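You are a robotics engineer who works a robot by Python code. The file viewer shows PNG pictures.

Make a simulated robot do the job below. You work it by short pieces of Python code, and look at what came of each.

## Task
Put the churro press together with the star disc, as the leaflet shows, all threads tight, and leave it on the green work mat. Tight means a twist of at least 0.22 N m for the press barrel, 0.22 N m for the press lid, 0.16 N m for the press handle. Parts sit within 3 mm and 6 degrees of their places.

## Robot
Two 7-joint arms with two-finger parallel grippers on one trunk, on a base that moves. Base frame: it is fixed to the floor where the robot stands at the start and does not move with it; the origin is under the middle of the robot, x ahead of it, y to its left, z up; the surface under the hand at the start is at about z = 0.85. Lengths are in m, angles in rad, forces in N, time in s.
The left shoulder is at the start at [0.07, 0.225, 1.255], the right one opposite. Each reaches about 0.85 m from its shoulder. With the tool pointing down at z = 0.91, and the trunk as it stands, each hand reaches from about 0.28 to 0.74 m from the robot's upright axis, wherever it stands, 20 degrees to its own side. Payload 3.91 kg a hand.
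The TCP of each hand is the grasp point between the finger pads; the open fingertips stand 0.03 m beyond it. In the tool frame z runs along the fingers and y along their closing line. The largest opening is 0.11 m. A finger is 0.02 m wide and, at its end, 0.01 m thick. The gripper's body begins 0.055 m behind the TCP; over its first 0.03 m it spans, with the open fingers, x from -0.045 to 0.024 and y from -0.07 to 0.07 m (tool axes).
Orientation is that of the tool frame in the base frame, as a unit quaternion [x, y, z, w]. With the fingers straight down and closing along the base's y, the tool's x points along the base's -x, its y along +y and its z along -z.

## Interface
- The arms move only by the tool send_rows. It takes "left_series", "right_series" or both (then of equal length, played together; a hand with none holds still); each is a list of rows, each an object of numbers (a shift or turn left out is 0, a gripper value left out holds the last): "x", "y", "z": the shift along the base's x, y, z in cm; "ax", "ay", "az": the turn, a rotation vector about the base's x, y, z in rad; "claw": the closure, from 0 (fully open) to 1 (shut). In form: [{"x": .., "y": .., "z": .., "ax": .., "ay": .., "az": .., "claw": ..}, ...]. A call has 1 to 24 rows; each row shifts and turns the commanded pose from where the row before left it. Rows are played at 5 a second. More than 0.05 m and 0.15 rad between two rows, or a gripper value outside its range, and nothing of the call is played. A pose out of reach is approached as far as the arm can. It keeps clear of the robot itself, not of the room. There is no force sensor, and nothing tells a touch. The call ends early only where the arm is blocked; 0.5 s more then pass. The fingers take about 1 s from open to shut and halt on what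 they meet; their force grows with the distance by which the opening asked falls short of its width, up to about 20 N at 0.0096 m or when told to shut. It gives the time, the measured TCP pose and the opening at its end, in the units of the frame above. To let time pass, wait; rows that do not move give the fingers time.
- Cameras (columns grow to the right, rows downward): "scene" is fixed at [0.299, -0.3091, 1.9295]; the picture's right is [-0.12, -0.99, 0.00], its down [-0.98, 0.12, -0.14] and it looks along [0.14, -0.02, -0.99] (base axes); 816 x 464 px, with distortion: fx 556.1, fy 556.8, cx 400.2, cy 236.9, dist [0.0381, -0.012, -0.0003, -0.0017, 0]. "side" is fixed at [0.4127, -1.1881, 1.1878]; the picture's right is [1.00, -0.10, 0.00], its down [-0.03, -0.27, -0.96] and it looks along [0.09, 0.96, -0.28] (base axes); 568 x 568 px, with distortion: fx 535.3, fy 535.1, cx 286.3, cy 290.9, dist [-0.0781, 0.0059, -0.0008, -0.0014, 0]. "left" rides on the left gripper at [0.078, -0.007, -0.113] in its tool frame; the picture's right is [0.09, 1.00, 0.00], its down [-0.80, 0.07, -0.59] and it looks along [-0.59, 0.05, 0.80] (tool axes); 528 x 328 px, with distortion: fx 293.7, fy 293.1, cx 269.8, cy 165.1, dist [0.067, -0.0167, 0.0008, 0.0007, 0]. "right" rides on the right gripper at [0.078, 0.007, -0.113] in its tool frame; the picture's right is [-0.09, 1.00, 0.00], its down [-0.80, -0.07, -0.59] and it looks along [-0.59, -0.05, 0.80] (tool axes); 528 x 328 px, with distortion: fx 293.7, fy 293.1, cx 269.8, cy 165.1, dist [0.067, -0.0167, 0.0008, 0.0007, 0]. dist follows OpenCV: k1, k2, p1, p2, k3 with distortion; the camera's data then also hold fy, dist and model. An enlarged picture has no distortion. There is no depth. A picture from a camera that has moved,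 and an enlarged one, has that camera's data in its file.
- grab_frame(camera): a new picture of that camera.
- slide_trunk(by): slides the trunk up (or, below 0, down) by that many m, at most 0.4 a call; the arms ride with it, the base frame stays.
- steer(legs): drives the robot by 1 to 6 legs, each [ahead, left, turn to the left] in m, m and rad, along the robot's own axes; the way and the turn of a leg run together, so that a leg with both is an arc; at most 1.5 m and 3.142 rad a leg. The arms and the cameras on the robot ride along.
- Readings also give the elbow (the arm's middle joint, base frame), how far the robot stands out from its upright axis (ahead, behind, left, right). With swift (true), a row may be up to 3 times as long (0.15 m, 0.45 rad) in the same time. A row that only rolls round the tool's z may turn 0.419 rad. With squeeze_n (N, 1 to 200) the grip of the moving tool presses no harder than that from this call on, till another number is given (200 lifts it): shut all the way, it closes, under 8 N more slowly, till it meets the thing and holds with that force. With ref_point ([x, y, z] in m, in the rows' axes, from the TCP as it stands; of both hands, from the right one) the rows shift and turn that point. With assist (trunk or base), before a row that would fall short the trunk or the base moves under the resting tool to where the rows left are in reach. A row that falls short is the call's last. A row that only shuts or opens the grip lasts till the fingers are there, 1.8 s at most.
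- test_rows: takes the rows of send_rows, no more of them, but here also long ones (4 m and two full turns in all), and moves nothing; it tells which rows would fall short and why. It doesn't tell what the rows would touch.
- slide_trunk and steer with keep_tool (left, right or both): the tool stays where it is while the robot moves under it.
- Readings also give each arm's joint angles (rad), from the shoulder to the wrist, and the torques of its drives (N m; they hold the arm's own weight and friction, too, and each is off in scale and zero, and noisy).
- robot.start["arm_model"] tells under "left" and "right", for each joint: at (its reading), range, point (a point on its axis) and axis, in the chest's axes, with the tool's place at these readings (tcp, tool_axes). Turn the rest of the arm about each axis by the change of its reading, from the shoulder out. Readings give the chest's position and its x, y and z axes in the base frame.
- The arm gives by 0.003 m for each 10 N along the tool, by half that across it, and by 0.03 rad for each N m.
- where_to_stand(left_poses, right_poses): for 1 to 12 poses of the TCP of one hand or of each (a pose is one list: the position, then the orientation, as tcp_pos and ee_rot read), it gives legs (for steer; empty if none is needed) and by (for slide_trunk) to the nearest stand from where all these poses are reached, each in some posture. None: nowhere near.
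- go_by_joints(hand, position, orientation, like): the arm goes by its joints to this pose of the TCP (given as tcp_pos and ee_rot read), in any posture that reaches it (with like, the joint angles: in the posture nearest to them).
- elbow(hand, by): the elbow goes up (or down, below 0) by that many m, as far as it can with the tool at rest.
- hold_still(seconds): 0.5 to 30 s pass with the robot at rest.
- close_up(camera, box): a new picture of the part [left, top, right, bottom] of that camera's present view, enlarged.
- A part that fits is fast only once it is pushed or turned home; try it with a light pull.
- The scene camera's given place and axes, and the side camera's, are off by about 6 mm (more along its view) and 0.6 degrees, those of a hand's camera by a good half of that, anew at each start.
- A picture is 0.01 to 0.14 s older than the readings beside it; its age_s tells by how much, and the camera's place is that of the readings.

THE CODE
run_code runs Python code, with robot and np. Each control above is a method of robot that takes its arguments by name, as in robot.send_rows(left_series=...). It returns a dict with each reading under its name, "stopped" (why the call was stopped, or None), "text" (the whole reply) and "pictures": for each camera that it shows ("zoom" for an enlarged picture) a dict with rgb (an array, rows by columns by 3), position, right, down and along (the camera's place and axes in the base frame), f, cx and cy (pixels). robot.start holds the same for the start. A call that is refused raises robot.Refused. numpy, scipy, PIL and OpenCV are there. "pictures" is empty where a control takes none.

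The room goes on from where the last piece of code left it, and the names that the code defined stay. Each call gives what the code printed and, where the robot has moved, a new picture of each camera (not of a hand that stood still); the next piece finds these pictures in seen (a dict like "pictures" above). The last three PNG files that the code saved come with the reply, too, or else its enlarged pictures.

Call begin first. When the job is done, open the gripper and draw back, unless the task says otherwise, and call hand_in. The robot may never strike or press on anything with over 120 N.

Request:
begin()

```text
The code runs in /workdir/runs/start0.
clock: 0.0
left_tcp_pos: [0.5527, -0.0437, 1.1664]
left_ee_rot: [0.0, 1.0, 0.001, 0.001]
left_width: 0.1101
left_joint angles: [2.173, -0.206, -2.105, 0.909, -1.461, 0.855, 2.569]
left_joint torques: [17.19, 7.96, 2.68, -5.27, -0.42, 0.02, -0.01]
left_elbow: [0.3139, 0.1477, 1.4113]
right_tcp_pos: [0.3869, -0.336, 1.1644]
right_ee_rot: [-0.001, 1.0, 0.001, -0.001]
right_width: 0.1099
right_joint angles: [-0.08, 2.309, 0.307, 2.093, -1.29, 0.712, 2.349]
right_joint torques: [8.85, 7.53, 4.97, -5.48, -0.08, 0.05, 0.01]
right_elbow: [0.1051, -0.4429, 1.4575]
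trunk travel left (down, up): [-0.75, 0.19]
robot x, y, heading: [-0.0032, 0.001, 0.001]
stands out: [0.604, 0.265, 0.288, 0.526]
chest position: [0.0044, -0.0021, 1.2544]
chest axes: [[1.0, 0.0, -0.0038], [0.0, 1.0, 0.002], [0.0038, -0.002, 1.0]]
at 0 s; pictures: scene, right, left, side
```

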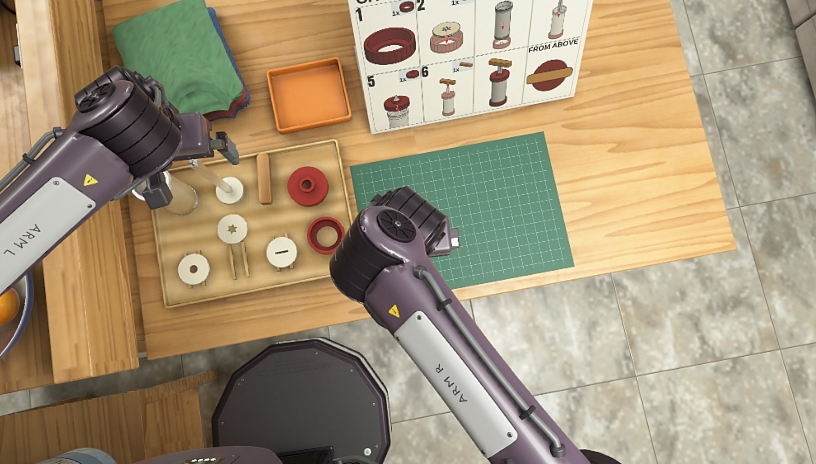

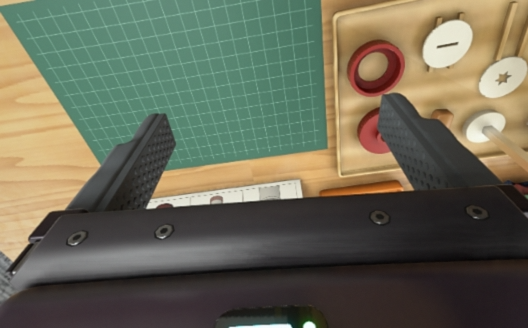

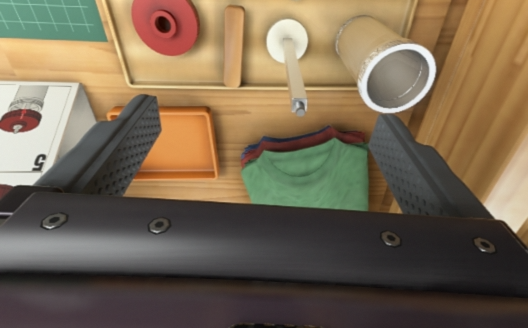

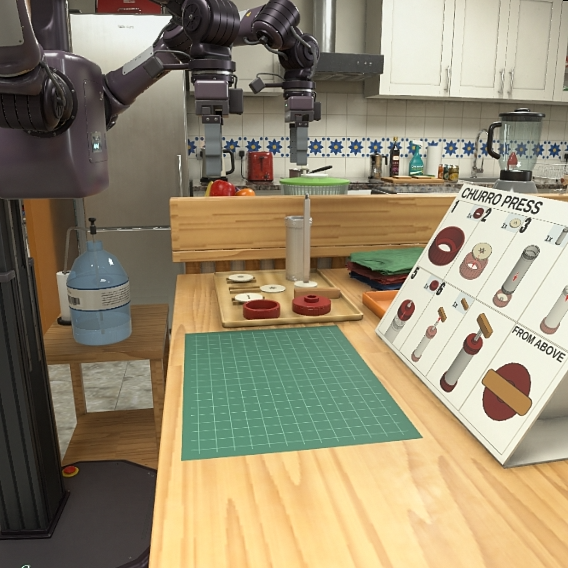

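```python
from PIL import Image
import cv2
def save(name, rgb):
    Image.fromarray(np.asarray(rgb).astype(np.uint8)).save(name)
print(robot.start.keys())
print(robot.start['arm_model'])
r=robot.close_up(camera='scene', box=[340,0,600,140]); save('a.png', r['pictures']['zoom']['rgb'])
print(r['pictures']['zoom']['rgb'].shape, {k:v for k,v in r['pictures']['zoom'].items() if k!='rgb'})
r=robot.close_up(camera='side', box=[370,175,568,470]); save('b.png', r['pictures']['zoom']['rgb'])
r=robot.close_up(camera='scene', box=[125,130,365,315]); save('c.png', r['pictures']['zoom']['rgb'])
```

```text
dict_keys(['stopped', 'text', 'clock', 'left_tcp_pos', 'left_ee_rot', 'left_width', 'left_joint angles', 'left_joint torques', 'left_elbow', 'right_tcp_pos', 'right_ee_rot', 'right_width', 'right_joint angles', 'right_joint torques', 'right_elbow', 'trunk travel left (down, up)', 'robot x, y, heading', 'stands out', 'chest position', 'chest axes', 'pictures', 'arm_model'])
{'left': {'at': [2.17328, -0.20647, -2.10417, 0.90967, -1.46049, 0.85556, 2.56947], 'range': [[-1.15192, 2.96706], [-0.40143, 2.56563], [-2.56563, 2.56563], [0.03491, 2.51327], [-1.46608, 1.46608], [-2.00713, 2.00713], [-3.00197, 3.00197]], 'point': [[0.0652, 0.1574, 0.0001], [0.0652, 0.2274, 0.0], [0.1376, 0.2091, 0.0502], [0.3094, 0.1494, 0.1571], [0.4936, -0.069, 0.1537], [0.5416, -0.0385, 0.1047], [0.542, -0.0387, 0.0497]], 'axis': [[0.0, -1.0, 0.002], [-0.5698, 0.0016, 0.8218], [-0.8043, 0.204, -0.5581], [0.5763, 0.4964, -0.6492], [-0.546, -0.3571, -0.7578], [-0.5409, 0.8411, -0.0066], [-0.0073, 0.0032, 1.0]], 'slides': [False, False, False, False, False, False, False], 'tcp': [0.543, -0.0391, -0.0853], 'tool_axes': [[-1.0, 0.0006, -0.0073], [0.0007, 1.0, -0.0032], [0.0073, -0.0032, -1.0]]}, 'right': {'at':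 [-0.08098, 2.30959, 0.30788, 2.09213, -1.29032, 0.71262, 2.34886], 'range': [[-1.15192, 2.96706], [-0.40143, 2.56563], [-2.56563, 2.56563], [0.03491, 2.51327], [-1.46608, 1.46608], [-2.00713, 2.00713], [-3.00197, 3.00197]], 'point': [[0.0652, -0.1526, 0.0007], [0.0652, -0.2226, 0.0009], [0.0699, -0.289, 0.0614], [0.1001, -0.4398, 0.2057], [0.3424, -0.2954, 0.1603], [0.3771, -0.3304, 0.1039], [0.3775, -0.3305, 0.0489]], 'axis': [[0.0, -1.0, 0.002], [-0.997, 0.0002, 0.0771], [0.0519, -0.7379, 0.6729], [-0.2478, 0.6432, 0.7245], [0.5268, -0.5382, 0.658], [0.7128, 0.7014, 0.003], [0.0061, -0.0018, -1.0]], 'slides': [False, False, False, False, False, False, False], 'tcp': [0.3783, -0.3308, -0.0861], 'tool_axes': [[-1.0, 0.0008, -0.0061], [0.0008, 1.0, -0.0018], [0.0061, -0.0018, -1.0]]}}
(459, 816, 3) {'position': array([ 0.299 , -0.3091,  1.9295]), 'right': array([-0.1181, -0.993 ,  0.    ]), 'down': array([-0.983 ,  0.1169, -0.1415]), 'along': array([ 0.1405, -0.0167, -0.9899]), 'f': 1751.3, 'cx': 188.9, 'cy': 745.7, 'age_s': 0.084}
at 0 s; pictures: a.png, b.png, c.png
```

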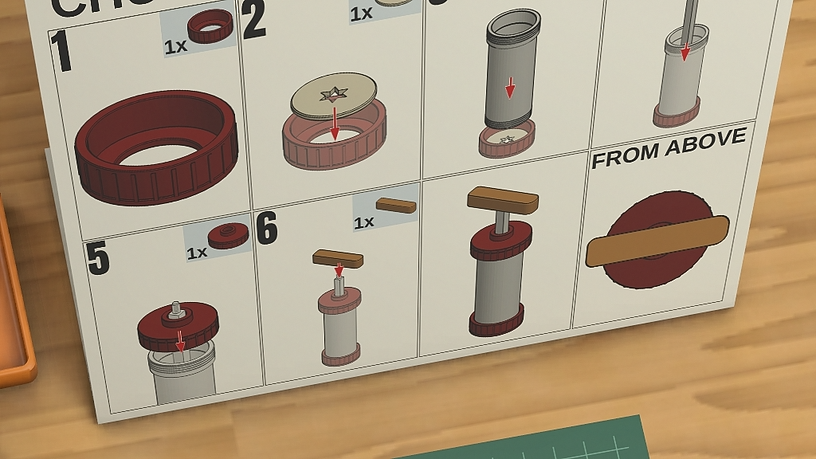

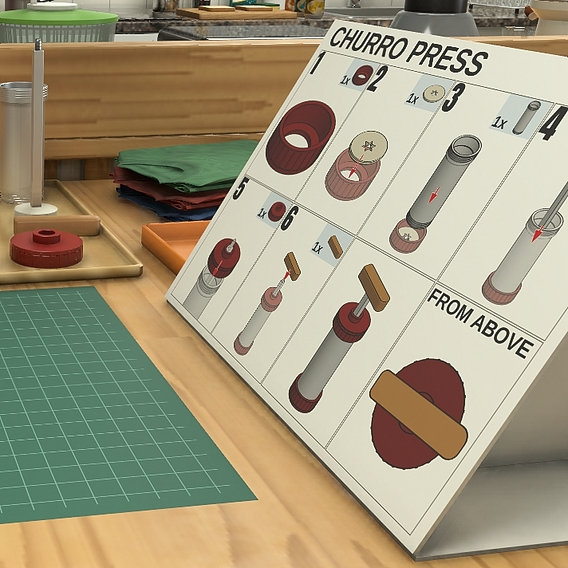

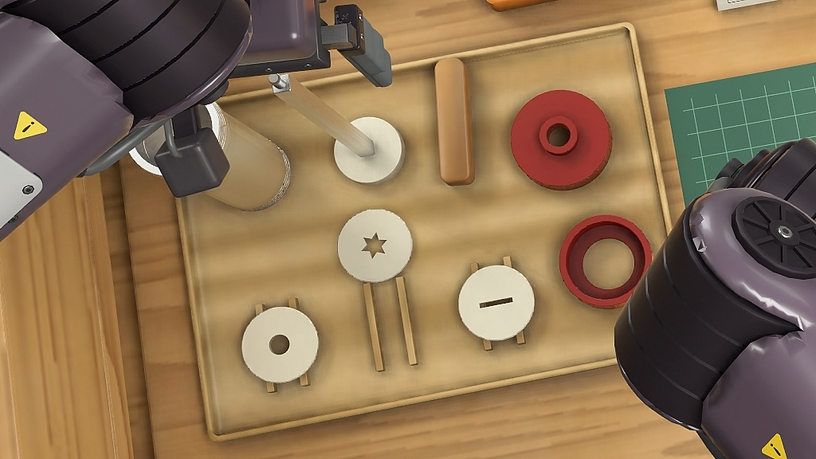

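```python
r=robot.close_up(camera='side', box=[210,240,350,335]); save('a.png', r['pictures']['zoom']['rgb'])
r=robot.close_up(camera='side', box=[240,180,350,300]); save('b.png', r['pictures']['zoom']['rgb'])
r=robot.close_up(camera='right', box=[330,0,528,180]); save('c.png', r['pictures']['zoom']['rgb'])
```

```text
at 0 s; pictures: a.png, b.png, c.png
```

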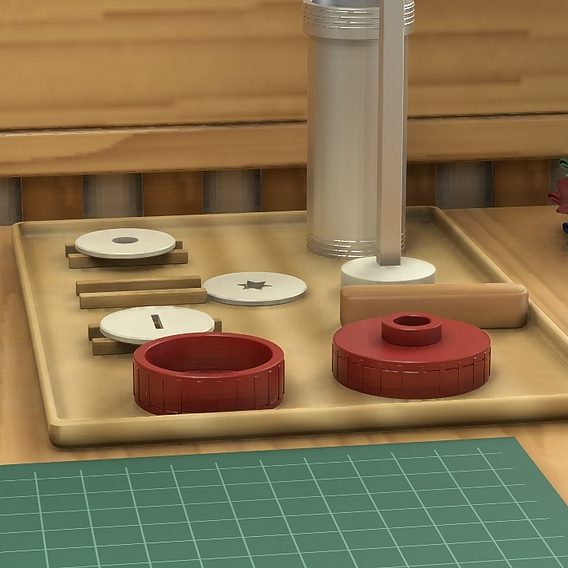

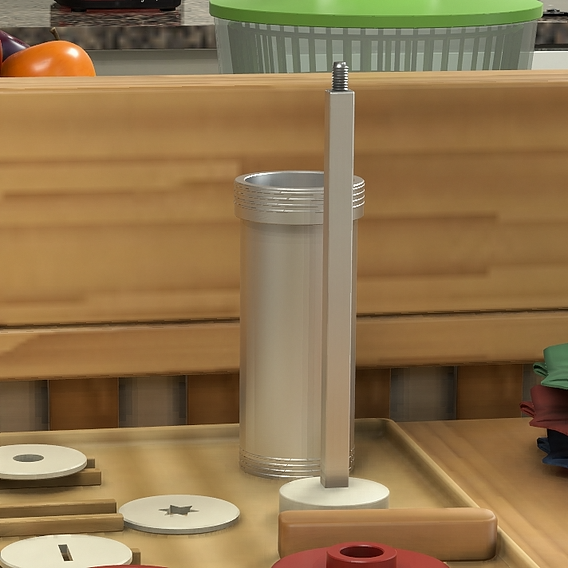

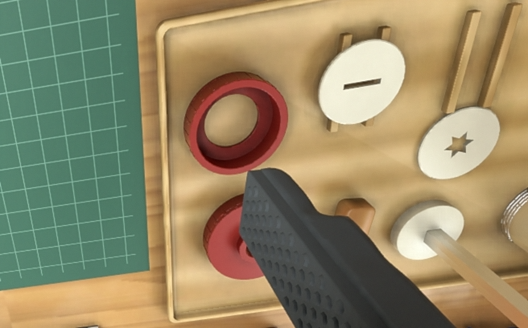

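```python
r=robot.close_up(camera='scene', box=[460,0,600,80]); save('a.png', r['pictures']['zoom']['rgb'])
r=robot.close_up(camera='scene', box=[360,55,520,140]); save('b.png', r['pictures']['zoom']['rgb'])
r=robot.close_up(camera='left', box=[210,0,450,130]); save('c.png', r['pictures']['zoom']['rgb'])
```

```text
at 0 s; pictures: a.png, b.png, c.png
```

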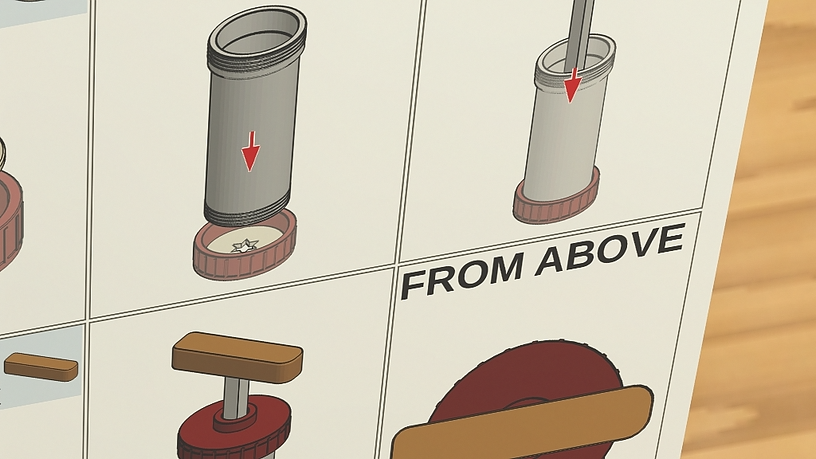

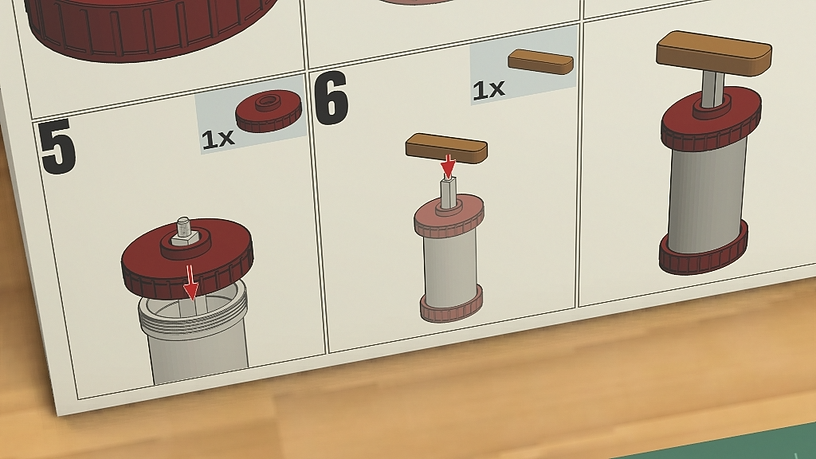

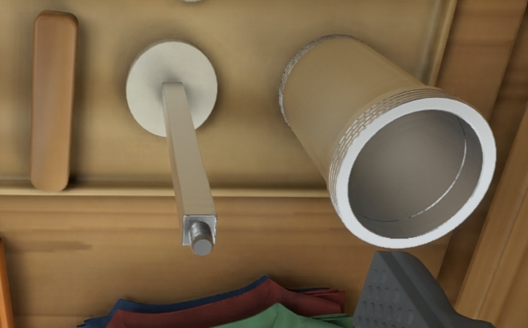

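```python
from scipy.spatial.transform import Rotation as Rot
from scipy.optimize import least_squares
np.set_printoptions(precision=4, suppress=True, linewidth=160)
P0=robot.start['pictures']
for k,v in P0.items(): print(k,{a:b for a,b in v.items() if a!='rgb'})
def Kd(p):
    K=np.array([[p['f'],0,p['cx']],[0,p.get('fy',p['f']),p['cy']],[0,0,1.]])
    d=np.array(p.get('dist',[0,0,0,0,0]),float)
    return K,d
def camR(p):
    M=np.stack([p['right'],p['down'],p['along']],1)
    U,_,Vt=np.linalg.svd(M); return U@Vt
def ray(p,uv):
    K,d=Kd(p)
    n=cv2.undistortPoints(np.array(uv,float).reshape(-1,1,2),K,d).reshape(-1,2)
    v=np.c_[n,np.ones(len(n))]@camR(p).T
    return v/np.linalg.norm(v,axis=1,keepdims=True)
def onz(p,uv,z):
    v=ray(p,uv); o=np.array(p['position'])
    return (o+v*((z-o[2])/v[:,2])[:,None]).squeeze()
def proj(p,X):
    K,d=Kd(p)
    Xc=(np.array(X,float).reshape(-1,3)-p['position'])@camR(p)
    uv,_=cv2.projectPoints(Xc,np.zeros(3),np.zeros(3),K,d)
    return uv.reshape(-1,2).squeeze()
def tri(obs):
    A=np.zeros((3,3));b=np.zeros(3)
    for p,uv in obs:
        v=ray(p,uv)[0];M=np.eye(3)-np.outer(v,v);A+=M;b+=M@p['position']
    return np.linalg.solve(A,b)
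S=P0['scene'];SD=P0['side'];L=P0['left'];R_=P0['right']
print('star',tri([(S,(232,229)),(SD,(273,288)),(R_,(503,78))]))
print('slot',tri([(S,(282,252)),(SD,(249,297)),(R_,(447,45))]))
print('rodtop',tri([(S,(193,162)),(SD,(308,194)),(L,(300,111))]))
print('lid boss',tri([(S,(307,184)),(SD,(311,296)),(L,(162,22))]))
print('ring',tri([(S,(326,235)),(SD,(261,304)),(R_,(376,67))]))
print('barrel top',tri([(SD,(299,217)),(L,(398,78))]))
print('mat',onz(S,[(351,166),(544,132),(574,266)],0.85), onz(SD,[(185,333),(336,325),(423,437),(181,460)],0.85))
print('leaflet',onz(S,[(372,133),(574,97)],0.85))
print('table edge',onz(S,[(148,358),(735,249)],0.85))
print('tray',onz(S,[(167,307),(338,140)],0.86))
```

```text
scene {'position': array([ 0.299 , -0.3091,  1.9295]), 'right': array([-0.1181, -0.993 ,  0.    ]), 'down': array([-0.983 ,  0.1169, -0.1415]), 'along': array([ 0.1405, -0.0167, -0.9899]), 'f': 556.1, 'cx': 400.2, 'cy': 236.9, 'fy': 556.8, 'dist': array([ 0.0381, -0.012 , -0.0003, -0.0017,  0.    ]), 'model': 'radial', 'age_s': 0.084}
right {'position': array([ 0.3095, -0.328 ,  1.2775]), 'right': array([0.0882, 0.9962, 0.0013]), 'down': array([ 0.8018, -0.0717,  0.5934]), 'along': array([ 0.5911, -0.0513, -0.805 ]), 'f': 293.7, 'cx': 269.8, 'cy': 165.1, 'fy': 293.1, 'dist': array([ 0.067 , -0.0167,  0.0008,  0.0007,  0.    ]), 'model': 'radial', 'age_s': 0.09}
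left {'position': array([ 0.4739, -0.0489,  1.2805]), 'right': array([-0.0859,  0.9963, -0.0002]), 'down': array([0.8008, 0.0692, 0.5949]), 'along': array([ 0.5926,  0.0509, -0.8039]), 'f': 293.7, 'cx': 269.8, 'cy': 165.1, 'fy': 293.1, 'dist': array([ 0.067 , -0.0167,  0.0008,  0.0007,  0.    ]), 'model': 'radial', 'age_s': 0.105}
side {'position': array([ 0.4127, -1.1881,  1.1878]), 'right': array([ 0.9954, -0.0953,  0.    ]), 'down': array([-0.0263, -0.2749, -0.9611]), 'along': array([ 0.0916,  0.9568, -0.2761]), 'f': 535.3, 'cx': 286.3, 'cy': 290.9, 'fy': 535.1, 'dist': array([-0.0781,  0.0059, -0.0008, -0.0014,  0.    ]), 'model': 'radial', 'age_s': 0.105}
star [ 0.4993 -0.0056  0.8533]
slot [ 0.4417 -0.1001  0.8616]
rodtop [ 0.5752 -0.0147  1.0698]
lid boss [ 0.5636 -0.1673  0.8847]
ring [ 0.4611 -0.19    0.8726]
barrel top [0.5646 0.0803 1.0048]
mat [[ 0.6055 -0.2468  0.85  ]
 [ 0.6292 -0.6395  0.85  ]
 [ 0.3557 -0.6558  0.85  ]] [[ 0.3174 -0.2734  0.85  ]
 [ 0.5954 -0.2568  0.85  ]
 [ 0.6258 -0.6545  0.85  ]
 [ 0.3463 -0.674   0.85  ]]
leaflet [[ 0.6682 -0.296   0.85  ]
 [ 0.6942 -0.7106  0.85  ]]
table edge [[ 0.2797  0.1711  0.85  ]
 [ 0.352  -0.9686  0.85  ]]
tray [[ 0.3699  0.1268  0.86  ]
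 [ 0.6584 -0.2274  0.86  ]]
at 0 s; pictures: none, as the robot has not moved
```

```python
def show(r):
    print(r['text'] if 'text' in r else r)
r=robot.steer(legs=[[0,-0.22,0]]); show(r)
```

```text
clock: 2.5
left_tcp_pos: [0.5526, -0.2645, 1.1652]
left_ee_rot: [0.0, 1.0, 0.002, 0.0]
left_width: 0.1101
left_joint angles: [2.173, -0.211, -2.11, 0.902, -1.464, 0.862, 2.564]
left_joint torques: [17.87, 8.66, 2.97, -4.96, -0.23, -0.05, 0.08]
left_elbow: [0.3162, -0.0758, 1.4102]
right_tcp_pos: [0.3869, -0.5561, 1.1637]
right_ee_rot: [-0.001, 1.0, 0.002, -0.001]
right_width: 0.1099
right_joint angles: [-0.082, 2.311, 0.309, 2.091, -1.29, 0.714, 2.349]
right_joint torques: [8.45, 7.93, 5.22, -5.22, 0.0, 0.13, 0.04]
right_elbow: [0.103, -0.6617, 1.4593]
trunk travel left (down, up): [-0.75, 0.19]
robot x, y, heading: [-0.0007, -0.2201, 0.002]
stands out: [0.604, 0.265, 0.287, 0.527]
chest position: [0.0051, -0.2231, 1.2552]
chest axes: [[1.0, 0.0001, -0.0038], [-0.0001, 1.0, 0.0025], [0.0038, -0.0025, 1.0]]
at 3 s; pictures: scene, right, left, side
```

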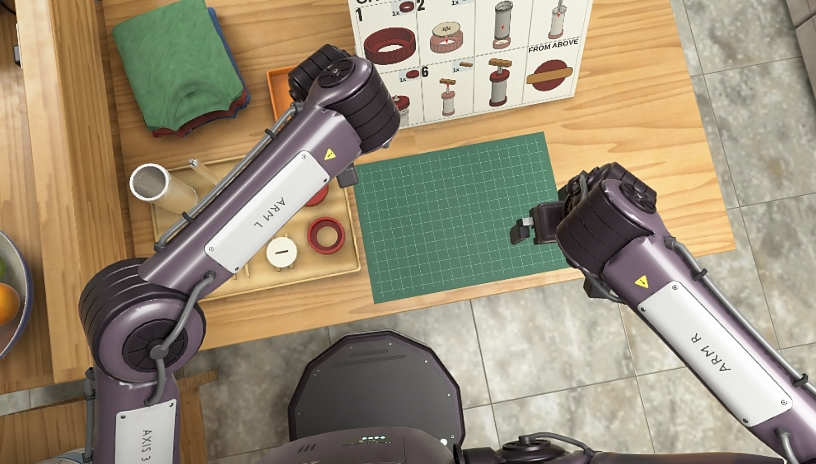

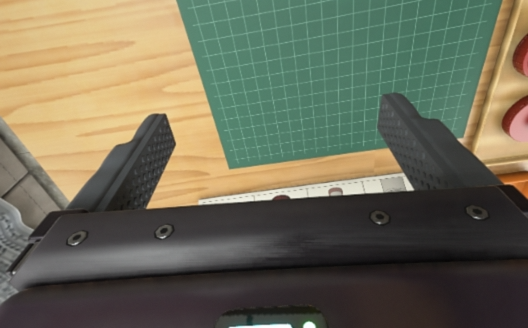

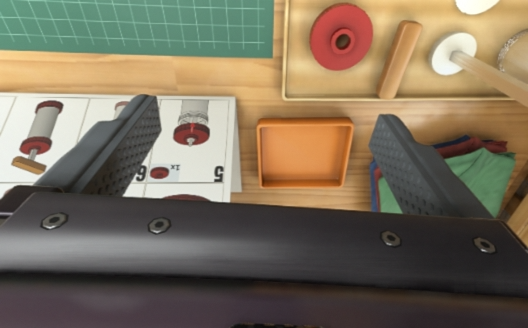

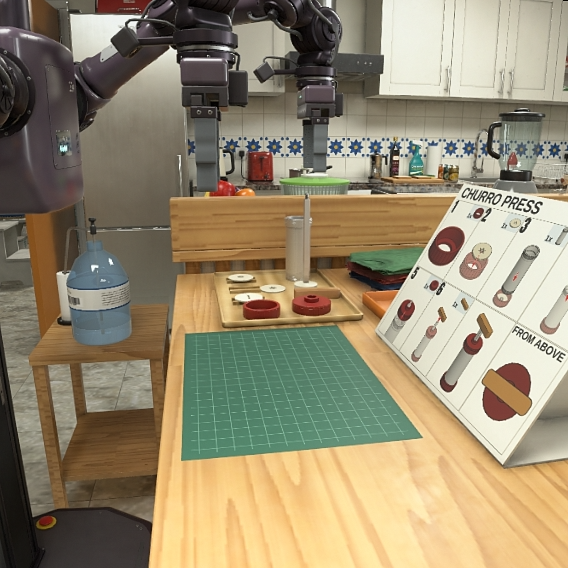

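```python
r=robot.grab_frame(camera='left'); print(r.keys()); print(r['text'])
r=robot.close_up(camera='side', box=[100,0,360,200]); save('a.png', r['pictures']['zoom']['rgb']); print(r.keys())
r=robot.close_up(camera='side', box=[240,30,360,180]); save('b.png', r['pictures']['zoom']['rgb'])
print(robot.test_rows(left_series=[dict(x=-9,y=7,z=-28)]))
```

```text
dict_keys(['stopped', 'text', 'taken', 'pictures'])
taken
dict_keys(['stopped', 'text', '2.12 times; it has an f, cx and cy of its own', 'pictures'])
{'stopped': None, 'text': 'every row is in reach', 'every row is in reach': '', 'pictures': {}}
at 3 s; pictures: scene, side, a.png, b.png
```

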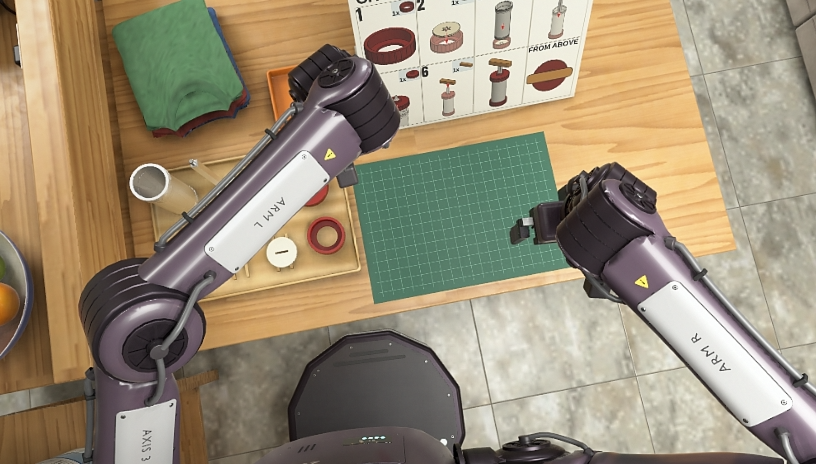

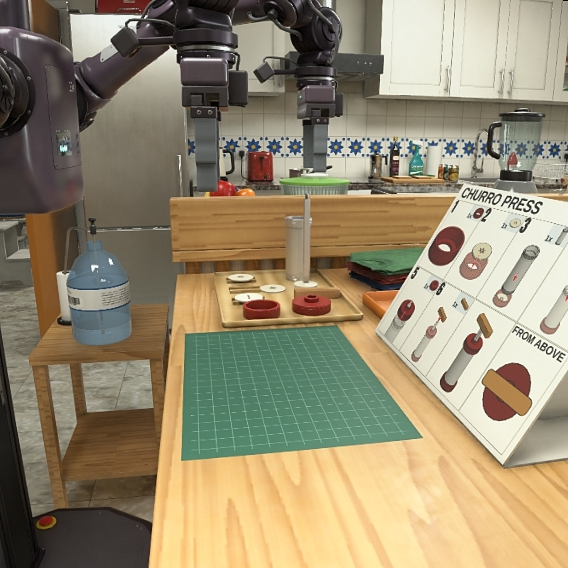

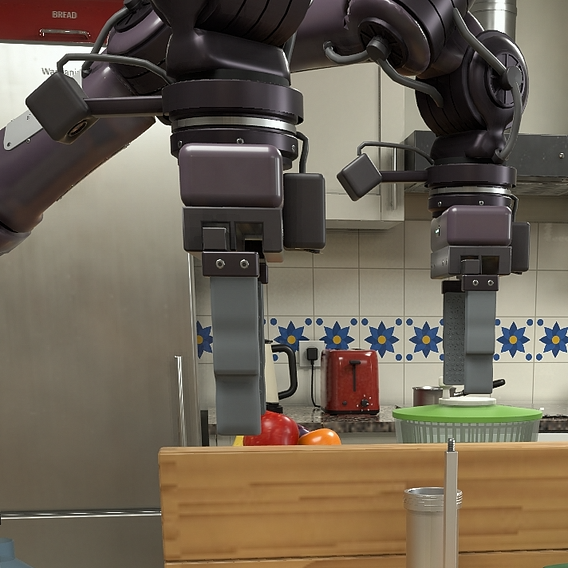

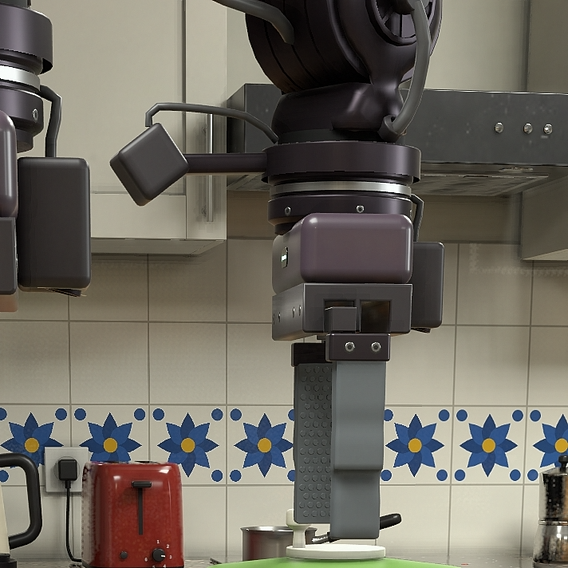

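```python
ST={}
def upd(r):
    if 'left_tcp_pos' in r:
        ST.clear(); ST.update({k:v for k,v in r.items() if k not in('pictures',)})
    return r
upd(robot.hold_still(seconds=0.5))
def pos(h): return np.array(ST[h+'_tcp_pos'],float)
def rot(h): return Rot.from_quat(ST[h+'_ee_rot'])
def Rdown(yaw):  # yaw 0: camera on the robot's side, closing along y
    return Rot.from_euler('z',yaw)*Rot.from_quat([0,1,0,0])
def yawof(h):
    y=rot(h).as_matrix()[:,1]; return np.arctan2(-y[0],y[1])
CMD={h:[pos(h),rot(h)] for h in('left','right')}
def st(h='left'):
    M=rot(h).as_matrix()
    print(h,'pos',pos(h),'yaw %.1f'%np.degrees(yawof(h)),'z',M[:,2],'w',ST[h+'_width'],'| cmd-meas mm',(CMD[h][0]-pos(h))*1e3,'rot',(CMD[h][1]*rot(h).inv()).as_rotvec())
    print('   q',np.array(ST[h+'_joint angles']),'tq',np.array(ST[h+'_joint torques']),'stopped',ST['stopped'],'t',ST['clock'])
def mkrows(dp,rv,step=0.03,astep=0.12,claw=None,n=None):
    if n is None: n=max(1,int(np.ceil(np.linalg.norm(dp)/step-1e-9)),int(np.ceil(np.linalg.norm(rv)/astep-1e-9)))
    row=dict(x=dp[0]*100/n,y=dp[1]*100/n,z=dp[2]*100/n,ax=rv[0]/n,ay=rv[1]/n,az=rv[2]/n)
    row={k:float(v) for k,v in row.items()}
    if claw is not None: row['claw']=float(claw)
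    return [dict(row) for _ in range(n)]
def play(h,rows,**kw):
    for i in range(0,len(rows),24):
        ch=rows[i:i+24]
        r=upd(robot.send_rows(**{h+'_series':ch},**kw))
        for q in ch:
            CMD[h][0]=CMD[h][0]+np.array([q.get('x',0),q.get('y',0),q.get('z',0)])/100
            CMD[h][1]=Rot.from_rotvec([q.get('ax',0),q.get('ay',0),q.get('az',0)])*CMD[h][1]
        if r['stopped']:
            print('STOPPED',r['stopped']); print(r['text'])
            CMD[h]=[pos(h),rot(h)]
            raise RuntimeError('stopped')
    return r
def go(h,p=None,R=None,step=0.03,astep=0.12,claw=None,n=None,**kw):
    dp=np.zeros(3) if p is None else np.array(p,float)-CMD[h][0]
    rv=np.zeros(3) if R is None else (R*CMD[h][1].inv()).as_rotvec()
    return play(h,mkrows(dp,rv,step,astep,claw,n),**kw)
def rel(h,dp=(0,0,0),rv=(0,0,0),step=0.03,astep=0.12,claw=None,n=None,**kw):
    return play(h,mkrows(np.array(dp,float),np.array(rv,float),step,astep,claw,n),**kw)
def w2c(w): return float(np.clip(1-w/0.11,0,1))
def grip(h,w,**kw): return play(h,[dict(claw=w2c(w))],**kw)
def cam(c): return robot.grab_frame(camera=c)['pictures'][c]
def zoom(c,box,name=None):
    p=robot.close_up(camera=c,box=[int(b) for b in box])['pictures']['zoom']
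    if name: save(name,p['rgb'])
    return p
r=go('left',[0.43,-0.15,1.12],Rdown(0)); st(); print(r['text']); print(r['pictures'].keys())
```

```text
left pos [ 0.4267 -0.1489  1.1193] yaw -0.0 z [ 0.     0.004 -1.   ] w 0.1101 | cmd-meas mm [ 3.3 -1.1  0.7] rot [-0.004  0.     0.   ]
   q [ 2.292  0.421 -1.976  1.918 -1.267  0.579  3.023] tq [13.94  3.14  5.59 -4.15 -0.45  0.06  0.13] stopped None t 5.3
clock: 5.3
left_tcp_pos: [0.4267, -0.1489, 1.1193]
left_ee_rot: [0.0, 1.0, 0.002, 0.0]
left_width: 0.1101
left_joint angles: [2.292, 0.421, -1.976, 1.918, -1.267, 0.579, 3.023]
left_joint torques: [13.94, 3.14, 5.59, -4.15, -0.45, 0.06, 0.13]
left_elbow: [0.2848, 0.1105, 1.4368]
right_tcp_pos: [0.3875, -0.5557, 1.1641]
right_ee_rot: [-0.001, 1.0, 0.002, -0.001]
right_width: 0.1099
right_joint angles: [-0.084, 2.309, 0.305, 2.089, -1.29, 0.712, 2.344]
right_joint torques: [8.87, 7.47, 4.83, -5.77, -0.08, 0.01, -0.04]
right_elbow: [0.103, -0.6617, 1.4593]
left joints allow a turn about the tool's z of: [6.283, 0.0]
trunk travel left (down, up): [-0.75, 0.19]
robot x, y, heading: [-0.0007, -0.22, 0.002]
stands out: [0.472, 0.265, 0.399, 0.525]
chest position: [0.0043, -0.2216, 1.2549]
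chest axes: [[1.0, 0.0004, -0.0033], [-0.0004, 1.0, 0.0009], [0.0033, -0.0009, 1.0]]
dict_keys([])
at 5 s; pictures: scene, left, side
```

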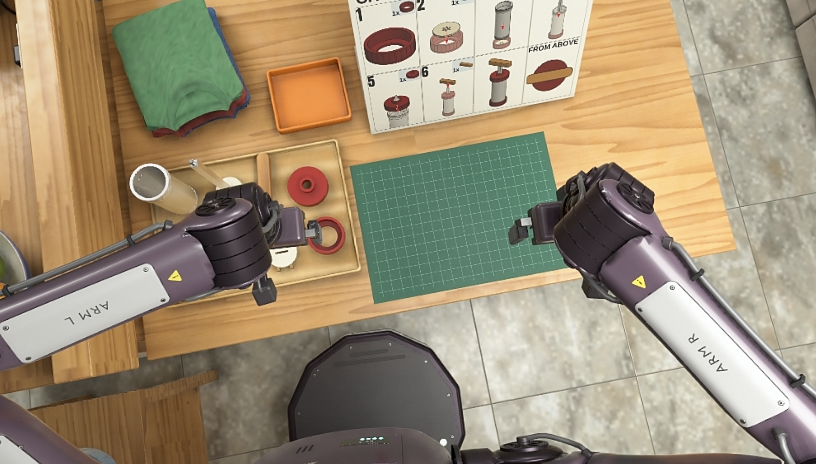

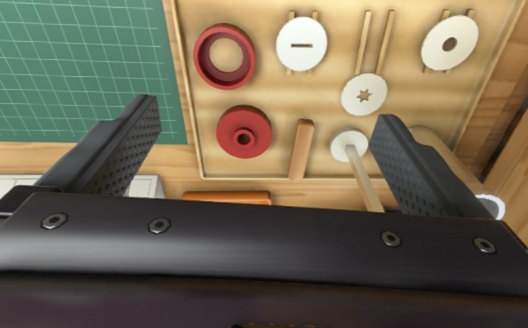

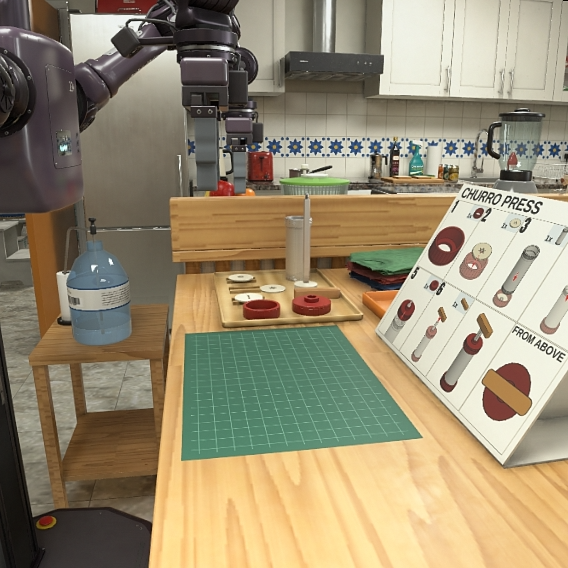

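```python
VIEWS=[]
def snap(h,tag=''):
    p=cam(h); p=dict(p); p['tcp']=pos(h); p['R']=rot(h); p['cmd']=(CMD[h][0].copy(),CMD[h][1]); p['hand']=h; p['tag']=tag
    VIEWS.append(p); return p
def turn_to(h,p,yaw,**kw):
    cur=CMD[h][1].as_matrix()[:,1]; y0=np.arctan2(-cur[0],cur[1])
    return y0
YAW={'left':0.0,'right':0.0}
def goy(h,p=None,yaw=None,**kw):
    # move with unwrapped yaw (deg), tool down
    dp=np.zeros(3) if p is None else np.array(p,float)-CMD[h][0]
    d=0 if yaw is None else np.radians(yaw-YAW[h])
    kw.setdefault('astep',0.14)
    r=rel(h,dp,[0,0,d],**kw)
    if yaw is not None: YAW[h]=yaw
    return r
for p,yaw in [([0.45,-0.33,1.08],-30),([0.46,-0.35,0.98],-30),([0.46,-0.35,0.98],-90),([0.46,-0.35,0.98],-150)]:
    r=goy('left',p,yaw); st(); v=snap('left')
    print('   cam in tool',rot('left').inv().apply(v['position']-pos('left')))
save('a.png',np.vstack([np.hstack([VIEWS[0]['rgb'],VIEWS[1]['rgb']]),np.hstack([VIEWS[2]['rgb'],VIEWS[3]['rgb']])]))
```

```text
left pos [ 0.4496 -0.328   1.0818] yaw -30.0 z [ 0.0019 -0.0005 -1.    ] w 0.1101 | cmd-meas mm [ 0.4 -2.  -1.8] rot [0.0005 0.0019 0.0003]
   q [ 2.164 -0.162 -1.983  1.414 -1.147  0.651  2.644] tq [15.23  8.37  4.47 -4.33 -0.38  0.09 -0.02] stopped None t 7.9
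   cam in tool [ 0.0788 -0.0077 -0.114 ]
left pos [ 0.4586 -0.3499  0.9818] yaw -30.0 z [ 0.0005  0.0019 -1.    ] w 0.1101 | cmd-meas mm [ 1.4 -0.1 -1.8] rot [-0.0019  0.0005  0.0003]
   q [ 1.901 -0.264 -2.035  1.26  -1.129  0.463  2.601] tq [15.88  6.23  4.68 -4.16 -0.26 -0.06  0.05] stopped None t 9.2
   cam in tool [ 0.0792 -0.006  -0.1153]
left pos [ 0.4591 -0.3481  0.9821] yaw -90.2 z [-0.0085 -0.0028 -1.    ] w 0.1101 | cmd-meas mm [ 0.9 -1.9 -2.1] rot [ 0.0028 -0.0085  0.0042]
   q [ 1.97  -0.286 -2.126  1.29  -1.007  0.552  1.623] tq [15.2   7.59  4.69 -4.09 -0.34 -0.05  0.14] stopped None t 11.3
   cam in tool [ 0.0789 -0.0066 -0.1133]
left pos [ 0.4574 -0.348   0.9796] yaw -150.0 z [-0.004   0.0072 -1.    ] w 0.1101 | cmd-meas mm [ 2.6 -2.   0.4] rot [-0.0072 -0.004  -0.0003]
   q [ 1.963 -0.293 -2.121  1.283 -1.026  0.539  0.574] tq [15.57  8.02  4.7  -4.04 -0.31  0.06  0.1 ] stopped None t 13.2
   cam in tool [ 0.0794 -0.0073 -0.1158]
at 13 s; pictures: scene, left, side, a.png
```

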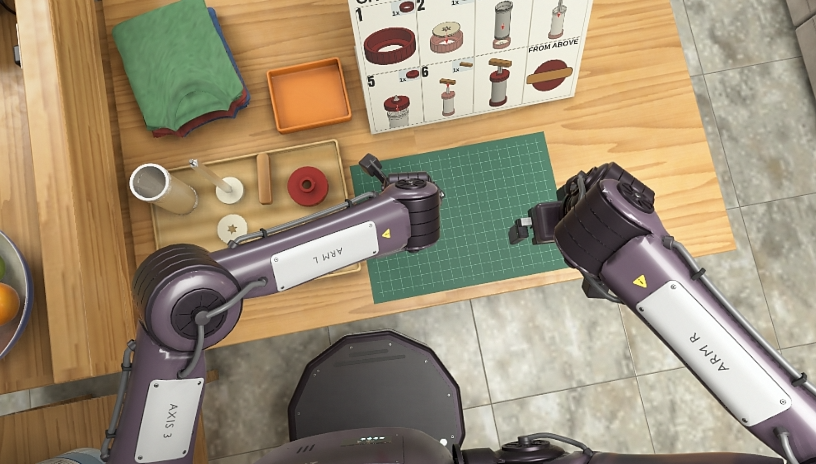

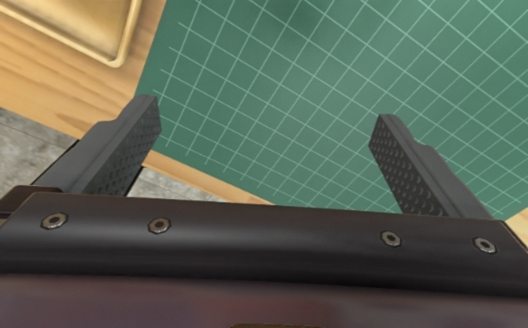

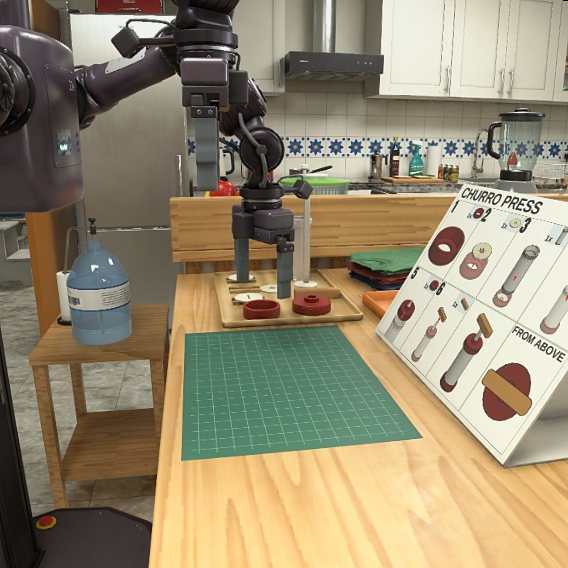

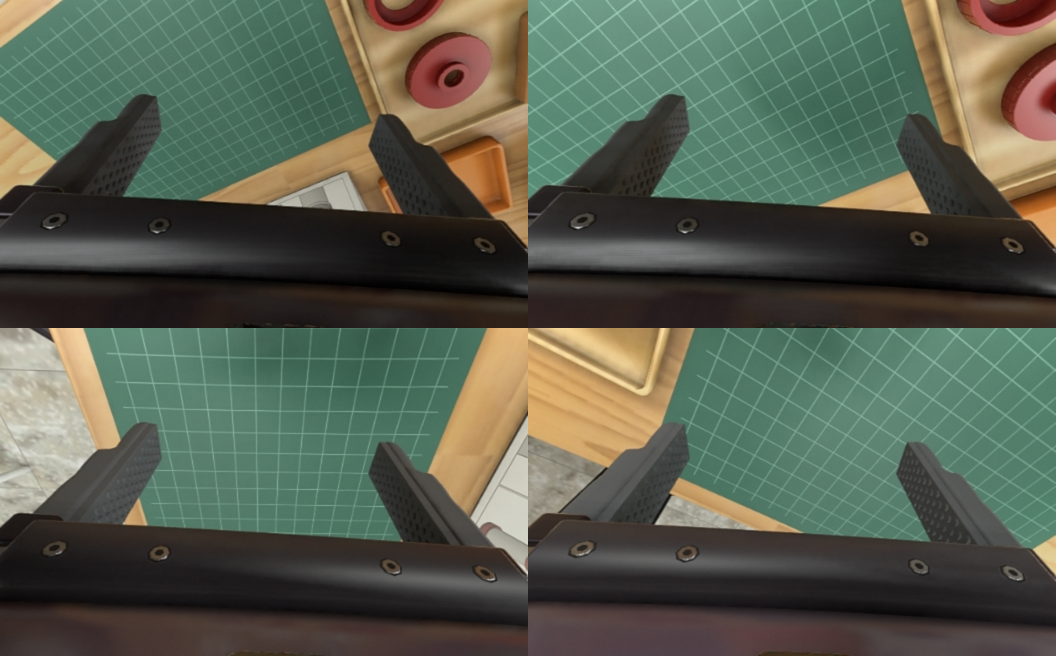

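```python
for p,yaw in [([0.46,-0.38,0.95],-210),([0.46,-0.38,0.95],-270),([0.46,-0.36,1.05],-180),([0.46,-0.36,0.92],-180),([0.46,-0.34,0.92],-90)]:
    r=goy('left',p,yaw); st(); v=snap('left')
def rectify(p,x0,x1,y0,y1,z,res=0.0005):
    xs=np.arange(x1,x0,-res); ys=np.arange(y1,y0,-res)
    X,Y=np.meshgrid(xs,ys,indexing='ij')
    P=np.c_[X.ravel(),Y.ravel(),np.full(X.size,z)]
    uv=proj(p,P).astype(np.float32).reshape(X.shape+(2,))
    Pc=(P-p['position'])@camR(p)
    bad=((Pc[:,2]<0.01)|(np.hypot(Pc[:,0],Pc[:,1])>1.2*Pc[:,2])).reshape(X.shape)
    uv[bad]=-10
    return cv2.remap(np.asarray(p['rgb']),uv[...,0],uv[...,1],cv2.INTER_CUBIC)
ims=[rectify(v,0.3,0.65,-0.7,-0.22,0.85,0.001) for v in [seen['scene'],VIEWS[0],VIEWS[2],VIEWS[3],VIEWS[4],VIEWS[5]]]
save('a.png',np.vstack([np.hstack(ims[:3]),np.hstack(ims[3:])]))
```

```text
left pos [ 0.4579 -0.3745  0.9537] yaw 155.8 z [ 0.0013  0.0059 -1.    ] w 0.1101 | cmd-meas mm [ 2.1 -5.5 -3.7] rot [-0.0058  0.0016 -0.1006]
   q [ 1.775 -0.356 -2.011  1.089 -1.196  0.396 -0.515] tq [16.37  4.96  4.95 -3.17 -0.32  0.    0.01] stopped None t 15.9
left pos [ 0.4601 -0.3755  0.9534] yaw 95.7 z [ 0. -0. -1.] w 0.1101 | cmd-meas mm [-0.1 -4.5 -3.4] rot [ 0.      0.     -0.0991]
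   q [ 1.773 -0.358 -2.007  1.082 -1.199  0.398 -1.567] tq [16.52  4.92  5.17 -2.49 -0.32 -0.02  0.1 ] stopped None t 18.1
left pos [ 0.4581 -0.3538  1.0538] yaw -174.0 z [-0.0044  0.0078 -1.    ] w 0.1101 | cmd-meas mm [ 1.9 -6.2 -3.8] rot [-0.008 -0.004 -0.104]
   q [ 2.023 -0.26  -1.943  1.232 -1.253  0.571  0.035] tq [15.12  7.41  4.86 -4.17 -0.35  0.02  0.07] stopped None t 20.8
left pos [ 0.4577 -0.3543  0.923 ] yaw -174.2 z [-0.0023  0.0059 -1.    ] w 0.1101 | cmd-meas mm [ 2.3 -5.7 -3. ] rot [-0.006 -0.002 -0.102]
   q [ 1.756 -0.316 -2.089  1.161 -1.103  0.382  0.052] tq [16.69  5.03  5.46 -3.27 -0.26  0.02  0.01] stopped None t 22.3
left pos [ 0.4589 -0.3339  0.9228] yaw -84.0 z [-0.0043  0.0012 -1.    ] w 0.1101 | cmd-meas mm [ 1.1 -6.1 -2.8] rot [-0.0014 -0.0042 -0.1047]
   q [ 1.644 -0.197 -1.915  1.192 -1.262  0.197  1.513] tq [15.88  2.41  6.48 -0.91 -0.35  0.11  0.13] stopped None t 25.3
at 25 s; pictures: scene, left, side, a.png
```

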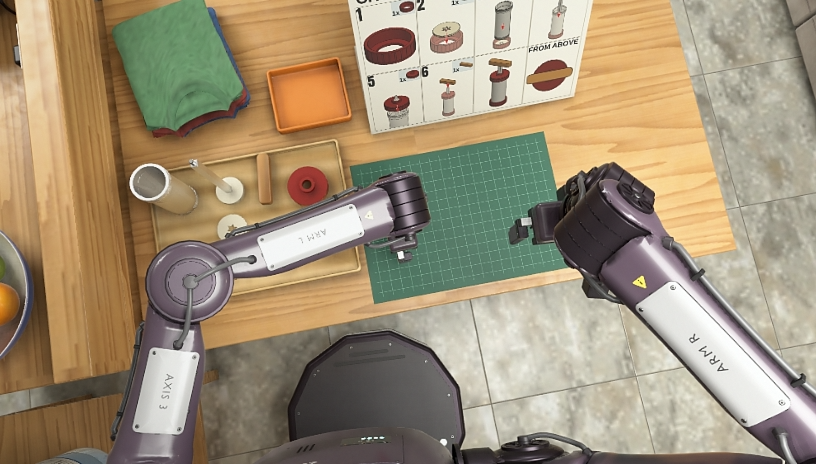

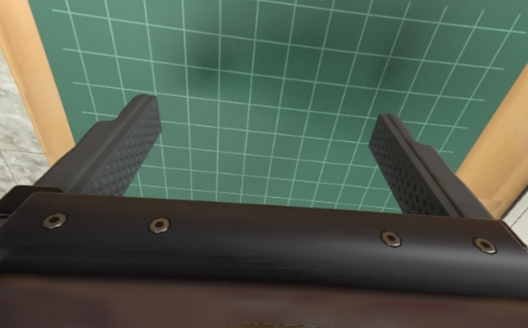

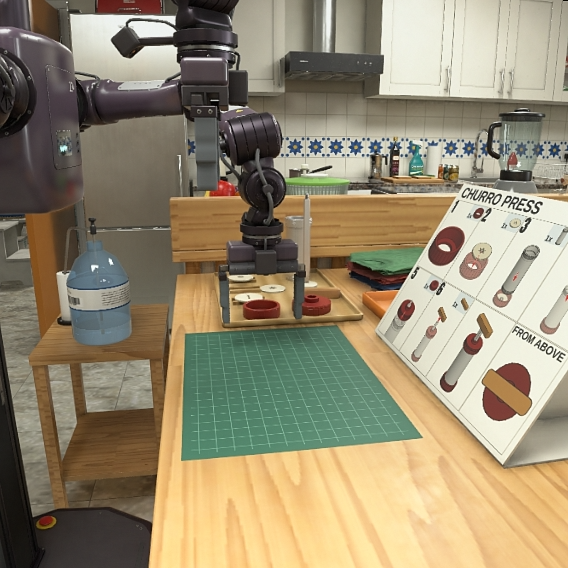

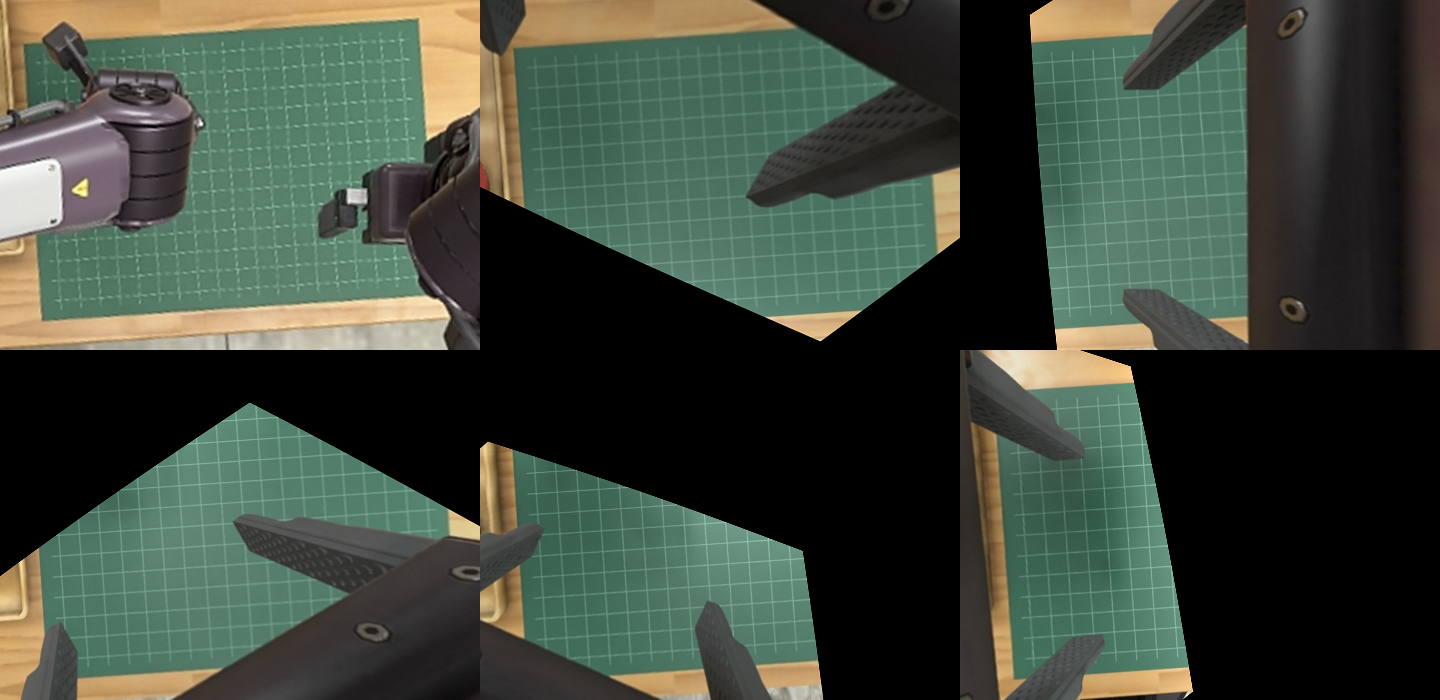

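```python
from scipy import ndimage as ndi
# grid model: point(i,j)=g0+ Rz(th)*(i*s, j*s)
GR=dict(x=0.47,y=-0.45,z=0.85,th=np.radians(3.5),s=0.02)
def gpts(IJ,G=None):
    G=G or GR; c,s=np.cos(G['th']),np.sin(G['th']); IJ=np.array(IJ,float)*G['s']
    return np.c_[G['x']+c*IJ[:,0]-s*IJ[:,1],G['y']+s*IJ[:,0]+c*IJ[:,1],np.full(len(IJ),G['z'])]
def detect(p,G=None,res=0.0004,dbg=False,thr=0.55):
    G=G or GR
    a=np.arange(-8,8,res/G['s']); b=np.arange(-11,11,res/G['s'])
    A,B=np.meshgrid(a,b,indexing='ij'); P=gpts(np.c_[A.ravel(),B.ravel()],G)
    Pc=(P-p['position'])@camR(p); K,d=Kd(p)
    n=Pc[:,:2]/Pc[:,2:]; r2=(n**2).sum(1); k=1+d[0]*r2+d[1]*r2*r2
    u=(n[:,0]*k+2*d[2]*n[:,0]*n[:,1]+d[3]*(r2+2*n[:,0]**2))*K[0,0]+K[0,2]
    v=(n[:,1]*k+d[2]*(r2+2*n[:,1]**2)+2*d[3]*n[:,0]*n[:,1])*K[1,1]+K[1,2]
    bad=(Pc[:,2]<0.01)|(r2>1.44); u[bad]=-10
    im=cv2.remap(np.asarray(p['rgb']),u.reshape(A.shape).astype(np.float32),v.reshape(A.shape).astype(np.float32),cv2.INTER_CUBIC).astype(np.float32)
    green=(im[...,1]>im[...,0]+12)&(im[...,1]>im[...,2]+3)
    green=ndi.binary_erosion(ndi.binary_closing(green,iterations=2),iterations=int(0.007/res))
    g=im.mean(2); sg=0.0009/res; L=0.004/res
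    ha=-ndi.gaussian_filter(g,(sg,L),order=(2,0)); hb=-ndi.gaussian_filter(g,(L,sg),order=(0,2))
    sc=np.minimum(ha,hb); mx=(ndi.maximum_filter(sc,int(0.012/res))==sc)&green
    if mx.sum()==0: return np.zeros((0,2)),np.zeros((0,2))
    t=np.percentile(sc[mx],85)*0.3
    out=[]
    for i,j in zip(*np.nonzero(mx&(sc>t))):
        if i<2 or j<2 or i>len(a)-3 or j>len(b)-3: continue
        di=0.5*(ha[i-1,j]-ha[i+1,j])/(ha[i-1,j]-2*ha[i,j]+ha[i+1,j]); dj=0.5*(hb[i,j-1]-hb[i,j+1])/(hb[i,j-1]-2*hb[i,j]+hb[i,j+1])
        if abs(di)<2 and abs(dj)<2: out.append((a[0]+(i+di)*res/G['s'],b[0]+(j+dj)*res/G['s']))
    out=np.array(out)
    return out,proj(p,gpts(out,G))
D=[detect(v) for v in VIEWS]
for ab,uv in D:
    ph=np.angle(np.exp(2j*np.pi*ab).mean(0))/2/np.pi
    e=(ab-ph+0.5)%1-0.5
    print(len(ab),ph,e.std(0),ab.min(0),ab.max(0))
```

```text
155 [0.1409 0.1797] [0.0783 0.1211] [ -5.9904 -10.1083] [6.3157 8.3903]
115 [0.1542 0.1812] [0.1118 0.1742] [-6.0595 -9.3305] [6.3838 8.4408]
99 [0.1936 0.3613] [0.1069 0.094 ] [-6.003  -2.7701] [6.4323 6.5286]
114 [0.2944 0.3799] [0.1079 0.1053] [-5.9074 -9.921 ] [5.4944 8.5732]
89 [0.2419 0.3548] [0.0912 0.1441] [-5.9472 -3.9253] [3.4186 8.5787]
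76 [0.2848 0.1835] [0.0984 0.0732] [-5.899   1.0214] [6.4979 8.3413]
123 [0.332  0.3779] [0.0961 0.1069] [-5.8775 -9.8506] [1.4995 8.5806]
74 [0.298  0.2365] [0.0925 0.1217] [-4.883  -5.0643] [2.4708 8.4335]
73 [0.1722 0.4236] [0.1391 0.1102] [-6.1165  1.2126] [6.418  8.6176]
at 25 s; pictures: none, as the robot has not moved
```

```python
g=gpts([[0.25,0.3]])[0]; GR['x'],GR['y']=g[0],g[1]
def withpose(p,t,R):
    q=dict(p); M=R.as_matrix(); q.update(position=np.array(t),right=M[:,0],down=M[:,1],along=M[:,2]); return q
def pnp(p,G=None,it=2,verbose=False):
    G=G or GR; q=dict(p)
    for k in range(it):
        ab,uv=detect(q,G)
        if len(ab)<8: return None
        ij=np.round(ab); ok=(np.abs(ab-ij).max(1)<0.35)&(np.abs(ij[:,0])<=6)&(ij[:,1]>=-10)&(ij[:,1]<=8)
        ij,uv=ij[ok],uv[ok]; X=gpts(ij,G); R0=Rot.from_matrix(camR(q)); t0=np.array(q['position'])
        f=lambda x:(proj(withpose(q,t0+x[:3],Rot.from_rotvec(x[3:])*R0),X)-uv).ravel()
        s=least_squares(f,np.zeros(6),loss='soft_l1',f_scale=0.5,x_scale=0.01)
        s=least_squares(f,s.x,loss='cauchy',f_scale=0.2,x_scale=0.01)
        e=np.linalg.norm(f(s.x).reshape(-1,2),axis=1)
        q=withpose(q,t0+s.x[:3],Rot.from_rotvec(s.x[3:])*R0)
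    q['ij']=ij[e<0.6];q['uv']=uv[e<0.6];q['err']=np.median(e);q['n']=(int((e<0.6).sum()),len(e))
    return q
Q=[pnp(v) for v in VIEWS]
for v,q in zip(VIEWS,Q):
    Rc=Rot.from_matrix(camR(v)); Rq=Rot.from_matrix(camR(q))
    print(q['n'],'%.2f'%q['err'],'dpos',(q['position']-v['position'])*1e3,'in tool',v['R'].inv().apply(q['position']-v['position'])*1e3,'drot tool',v['R'].inv().apply((Rq*Rc.inv()).as_rotvec()))
```

```text
(168, 168) 0.05 dpos [ 6.1319 -1.1894 -6.6685] in tool [-5.8915  2.0343  6.6809] drot tool [-0.0025  0.0037  0.0073]
(113, 113) 0.05 dpos [ 6.6455 -1.8176 -8.1862] in tool [-6.6677  1.7349  8.1861] drot tool [-0.0039  0.0058  0.008 ]
(102, 102) 0.12 dpos [ 2.0529 -5.8506 -6.592 ] in tool [-5.8231  2.1336  6.5908] drot tool [-0.0018  0.0045  0.0079]
(117, 117) 0.04 dpos [-3.0908 -5.1031 -6.839 ] in tool [-5.2302  2.9287  6.8144] drot tool [-0.0029  0.0031  0.0068]
(88, 88) 0.03 dpos [-4.5778  0.4309 -7.6428] in tool [-4.3416  1.5312  7.6394] drot tool [-0.0046  0.0061  0.0055]
(75, 75) 0.08 dpos [-1.3902  5.8629 -5.8728] in tool [-5.9717  0.8035  5.8728] drot tool [-0.0034  0.0034  0.0082]
(128, 128) 0.10 dpos [-3.0503 -4.2251 -6.7357] in tool [-3.4484  3.9407  6.716 ] drot tool [-0.004   0.0025  0.0136]
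(73, 73) 0.06 dpos [-4.815  -1.0184 -5.9107] in tool [-4.8837  0.5588  5.9157] drot tool [-0.0016  0.0047  0.0094]
(73, 73) 0.06 dpos [ 3.2096 -7.0071 -7.7298] in tool [-7.3168  2.4917  7.7076] drot tool [-0.0017  0.0039  0.0059]
at 25 s; pictures: none, as the robot has not moved
```

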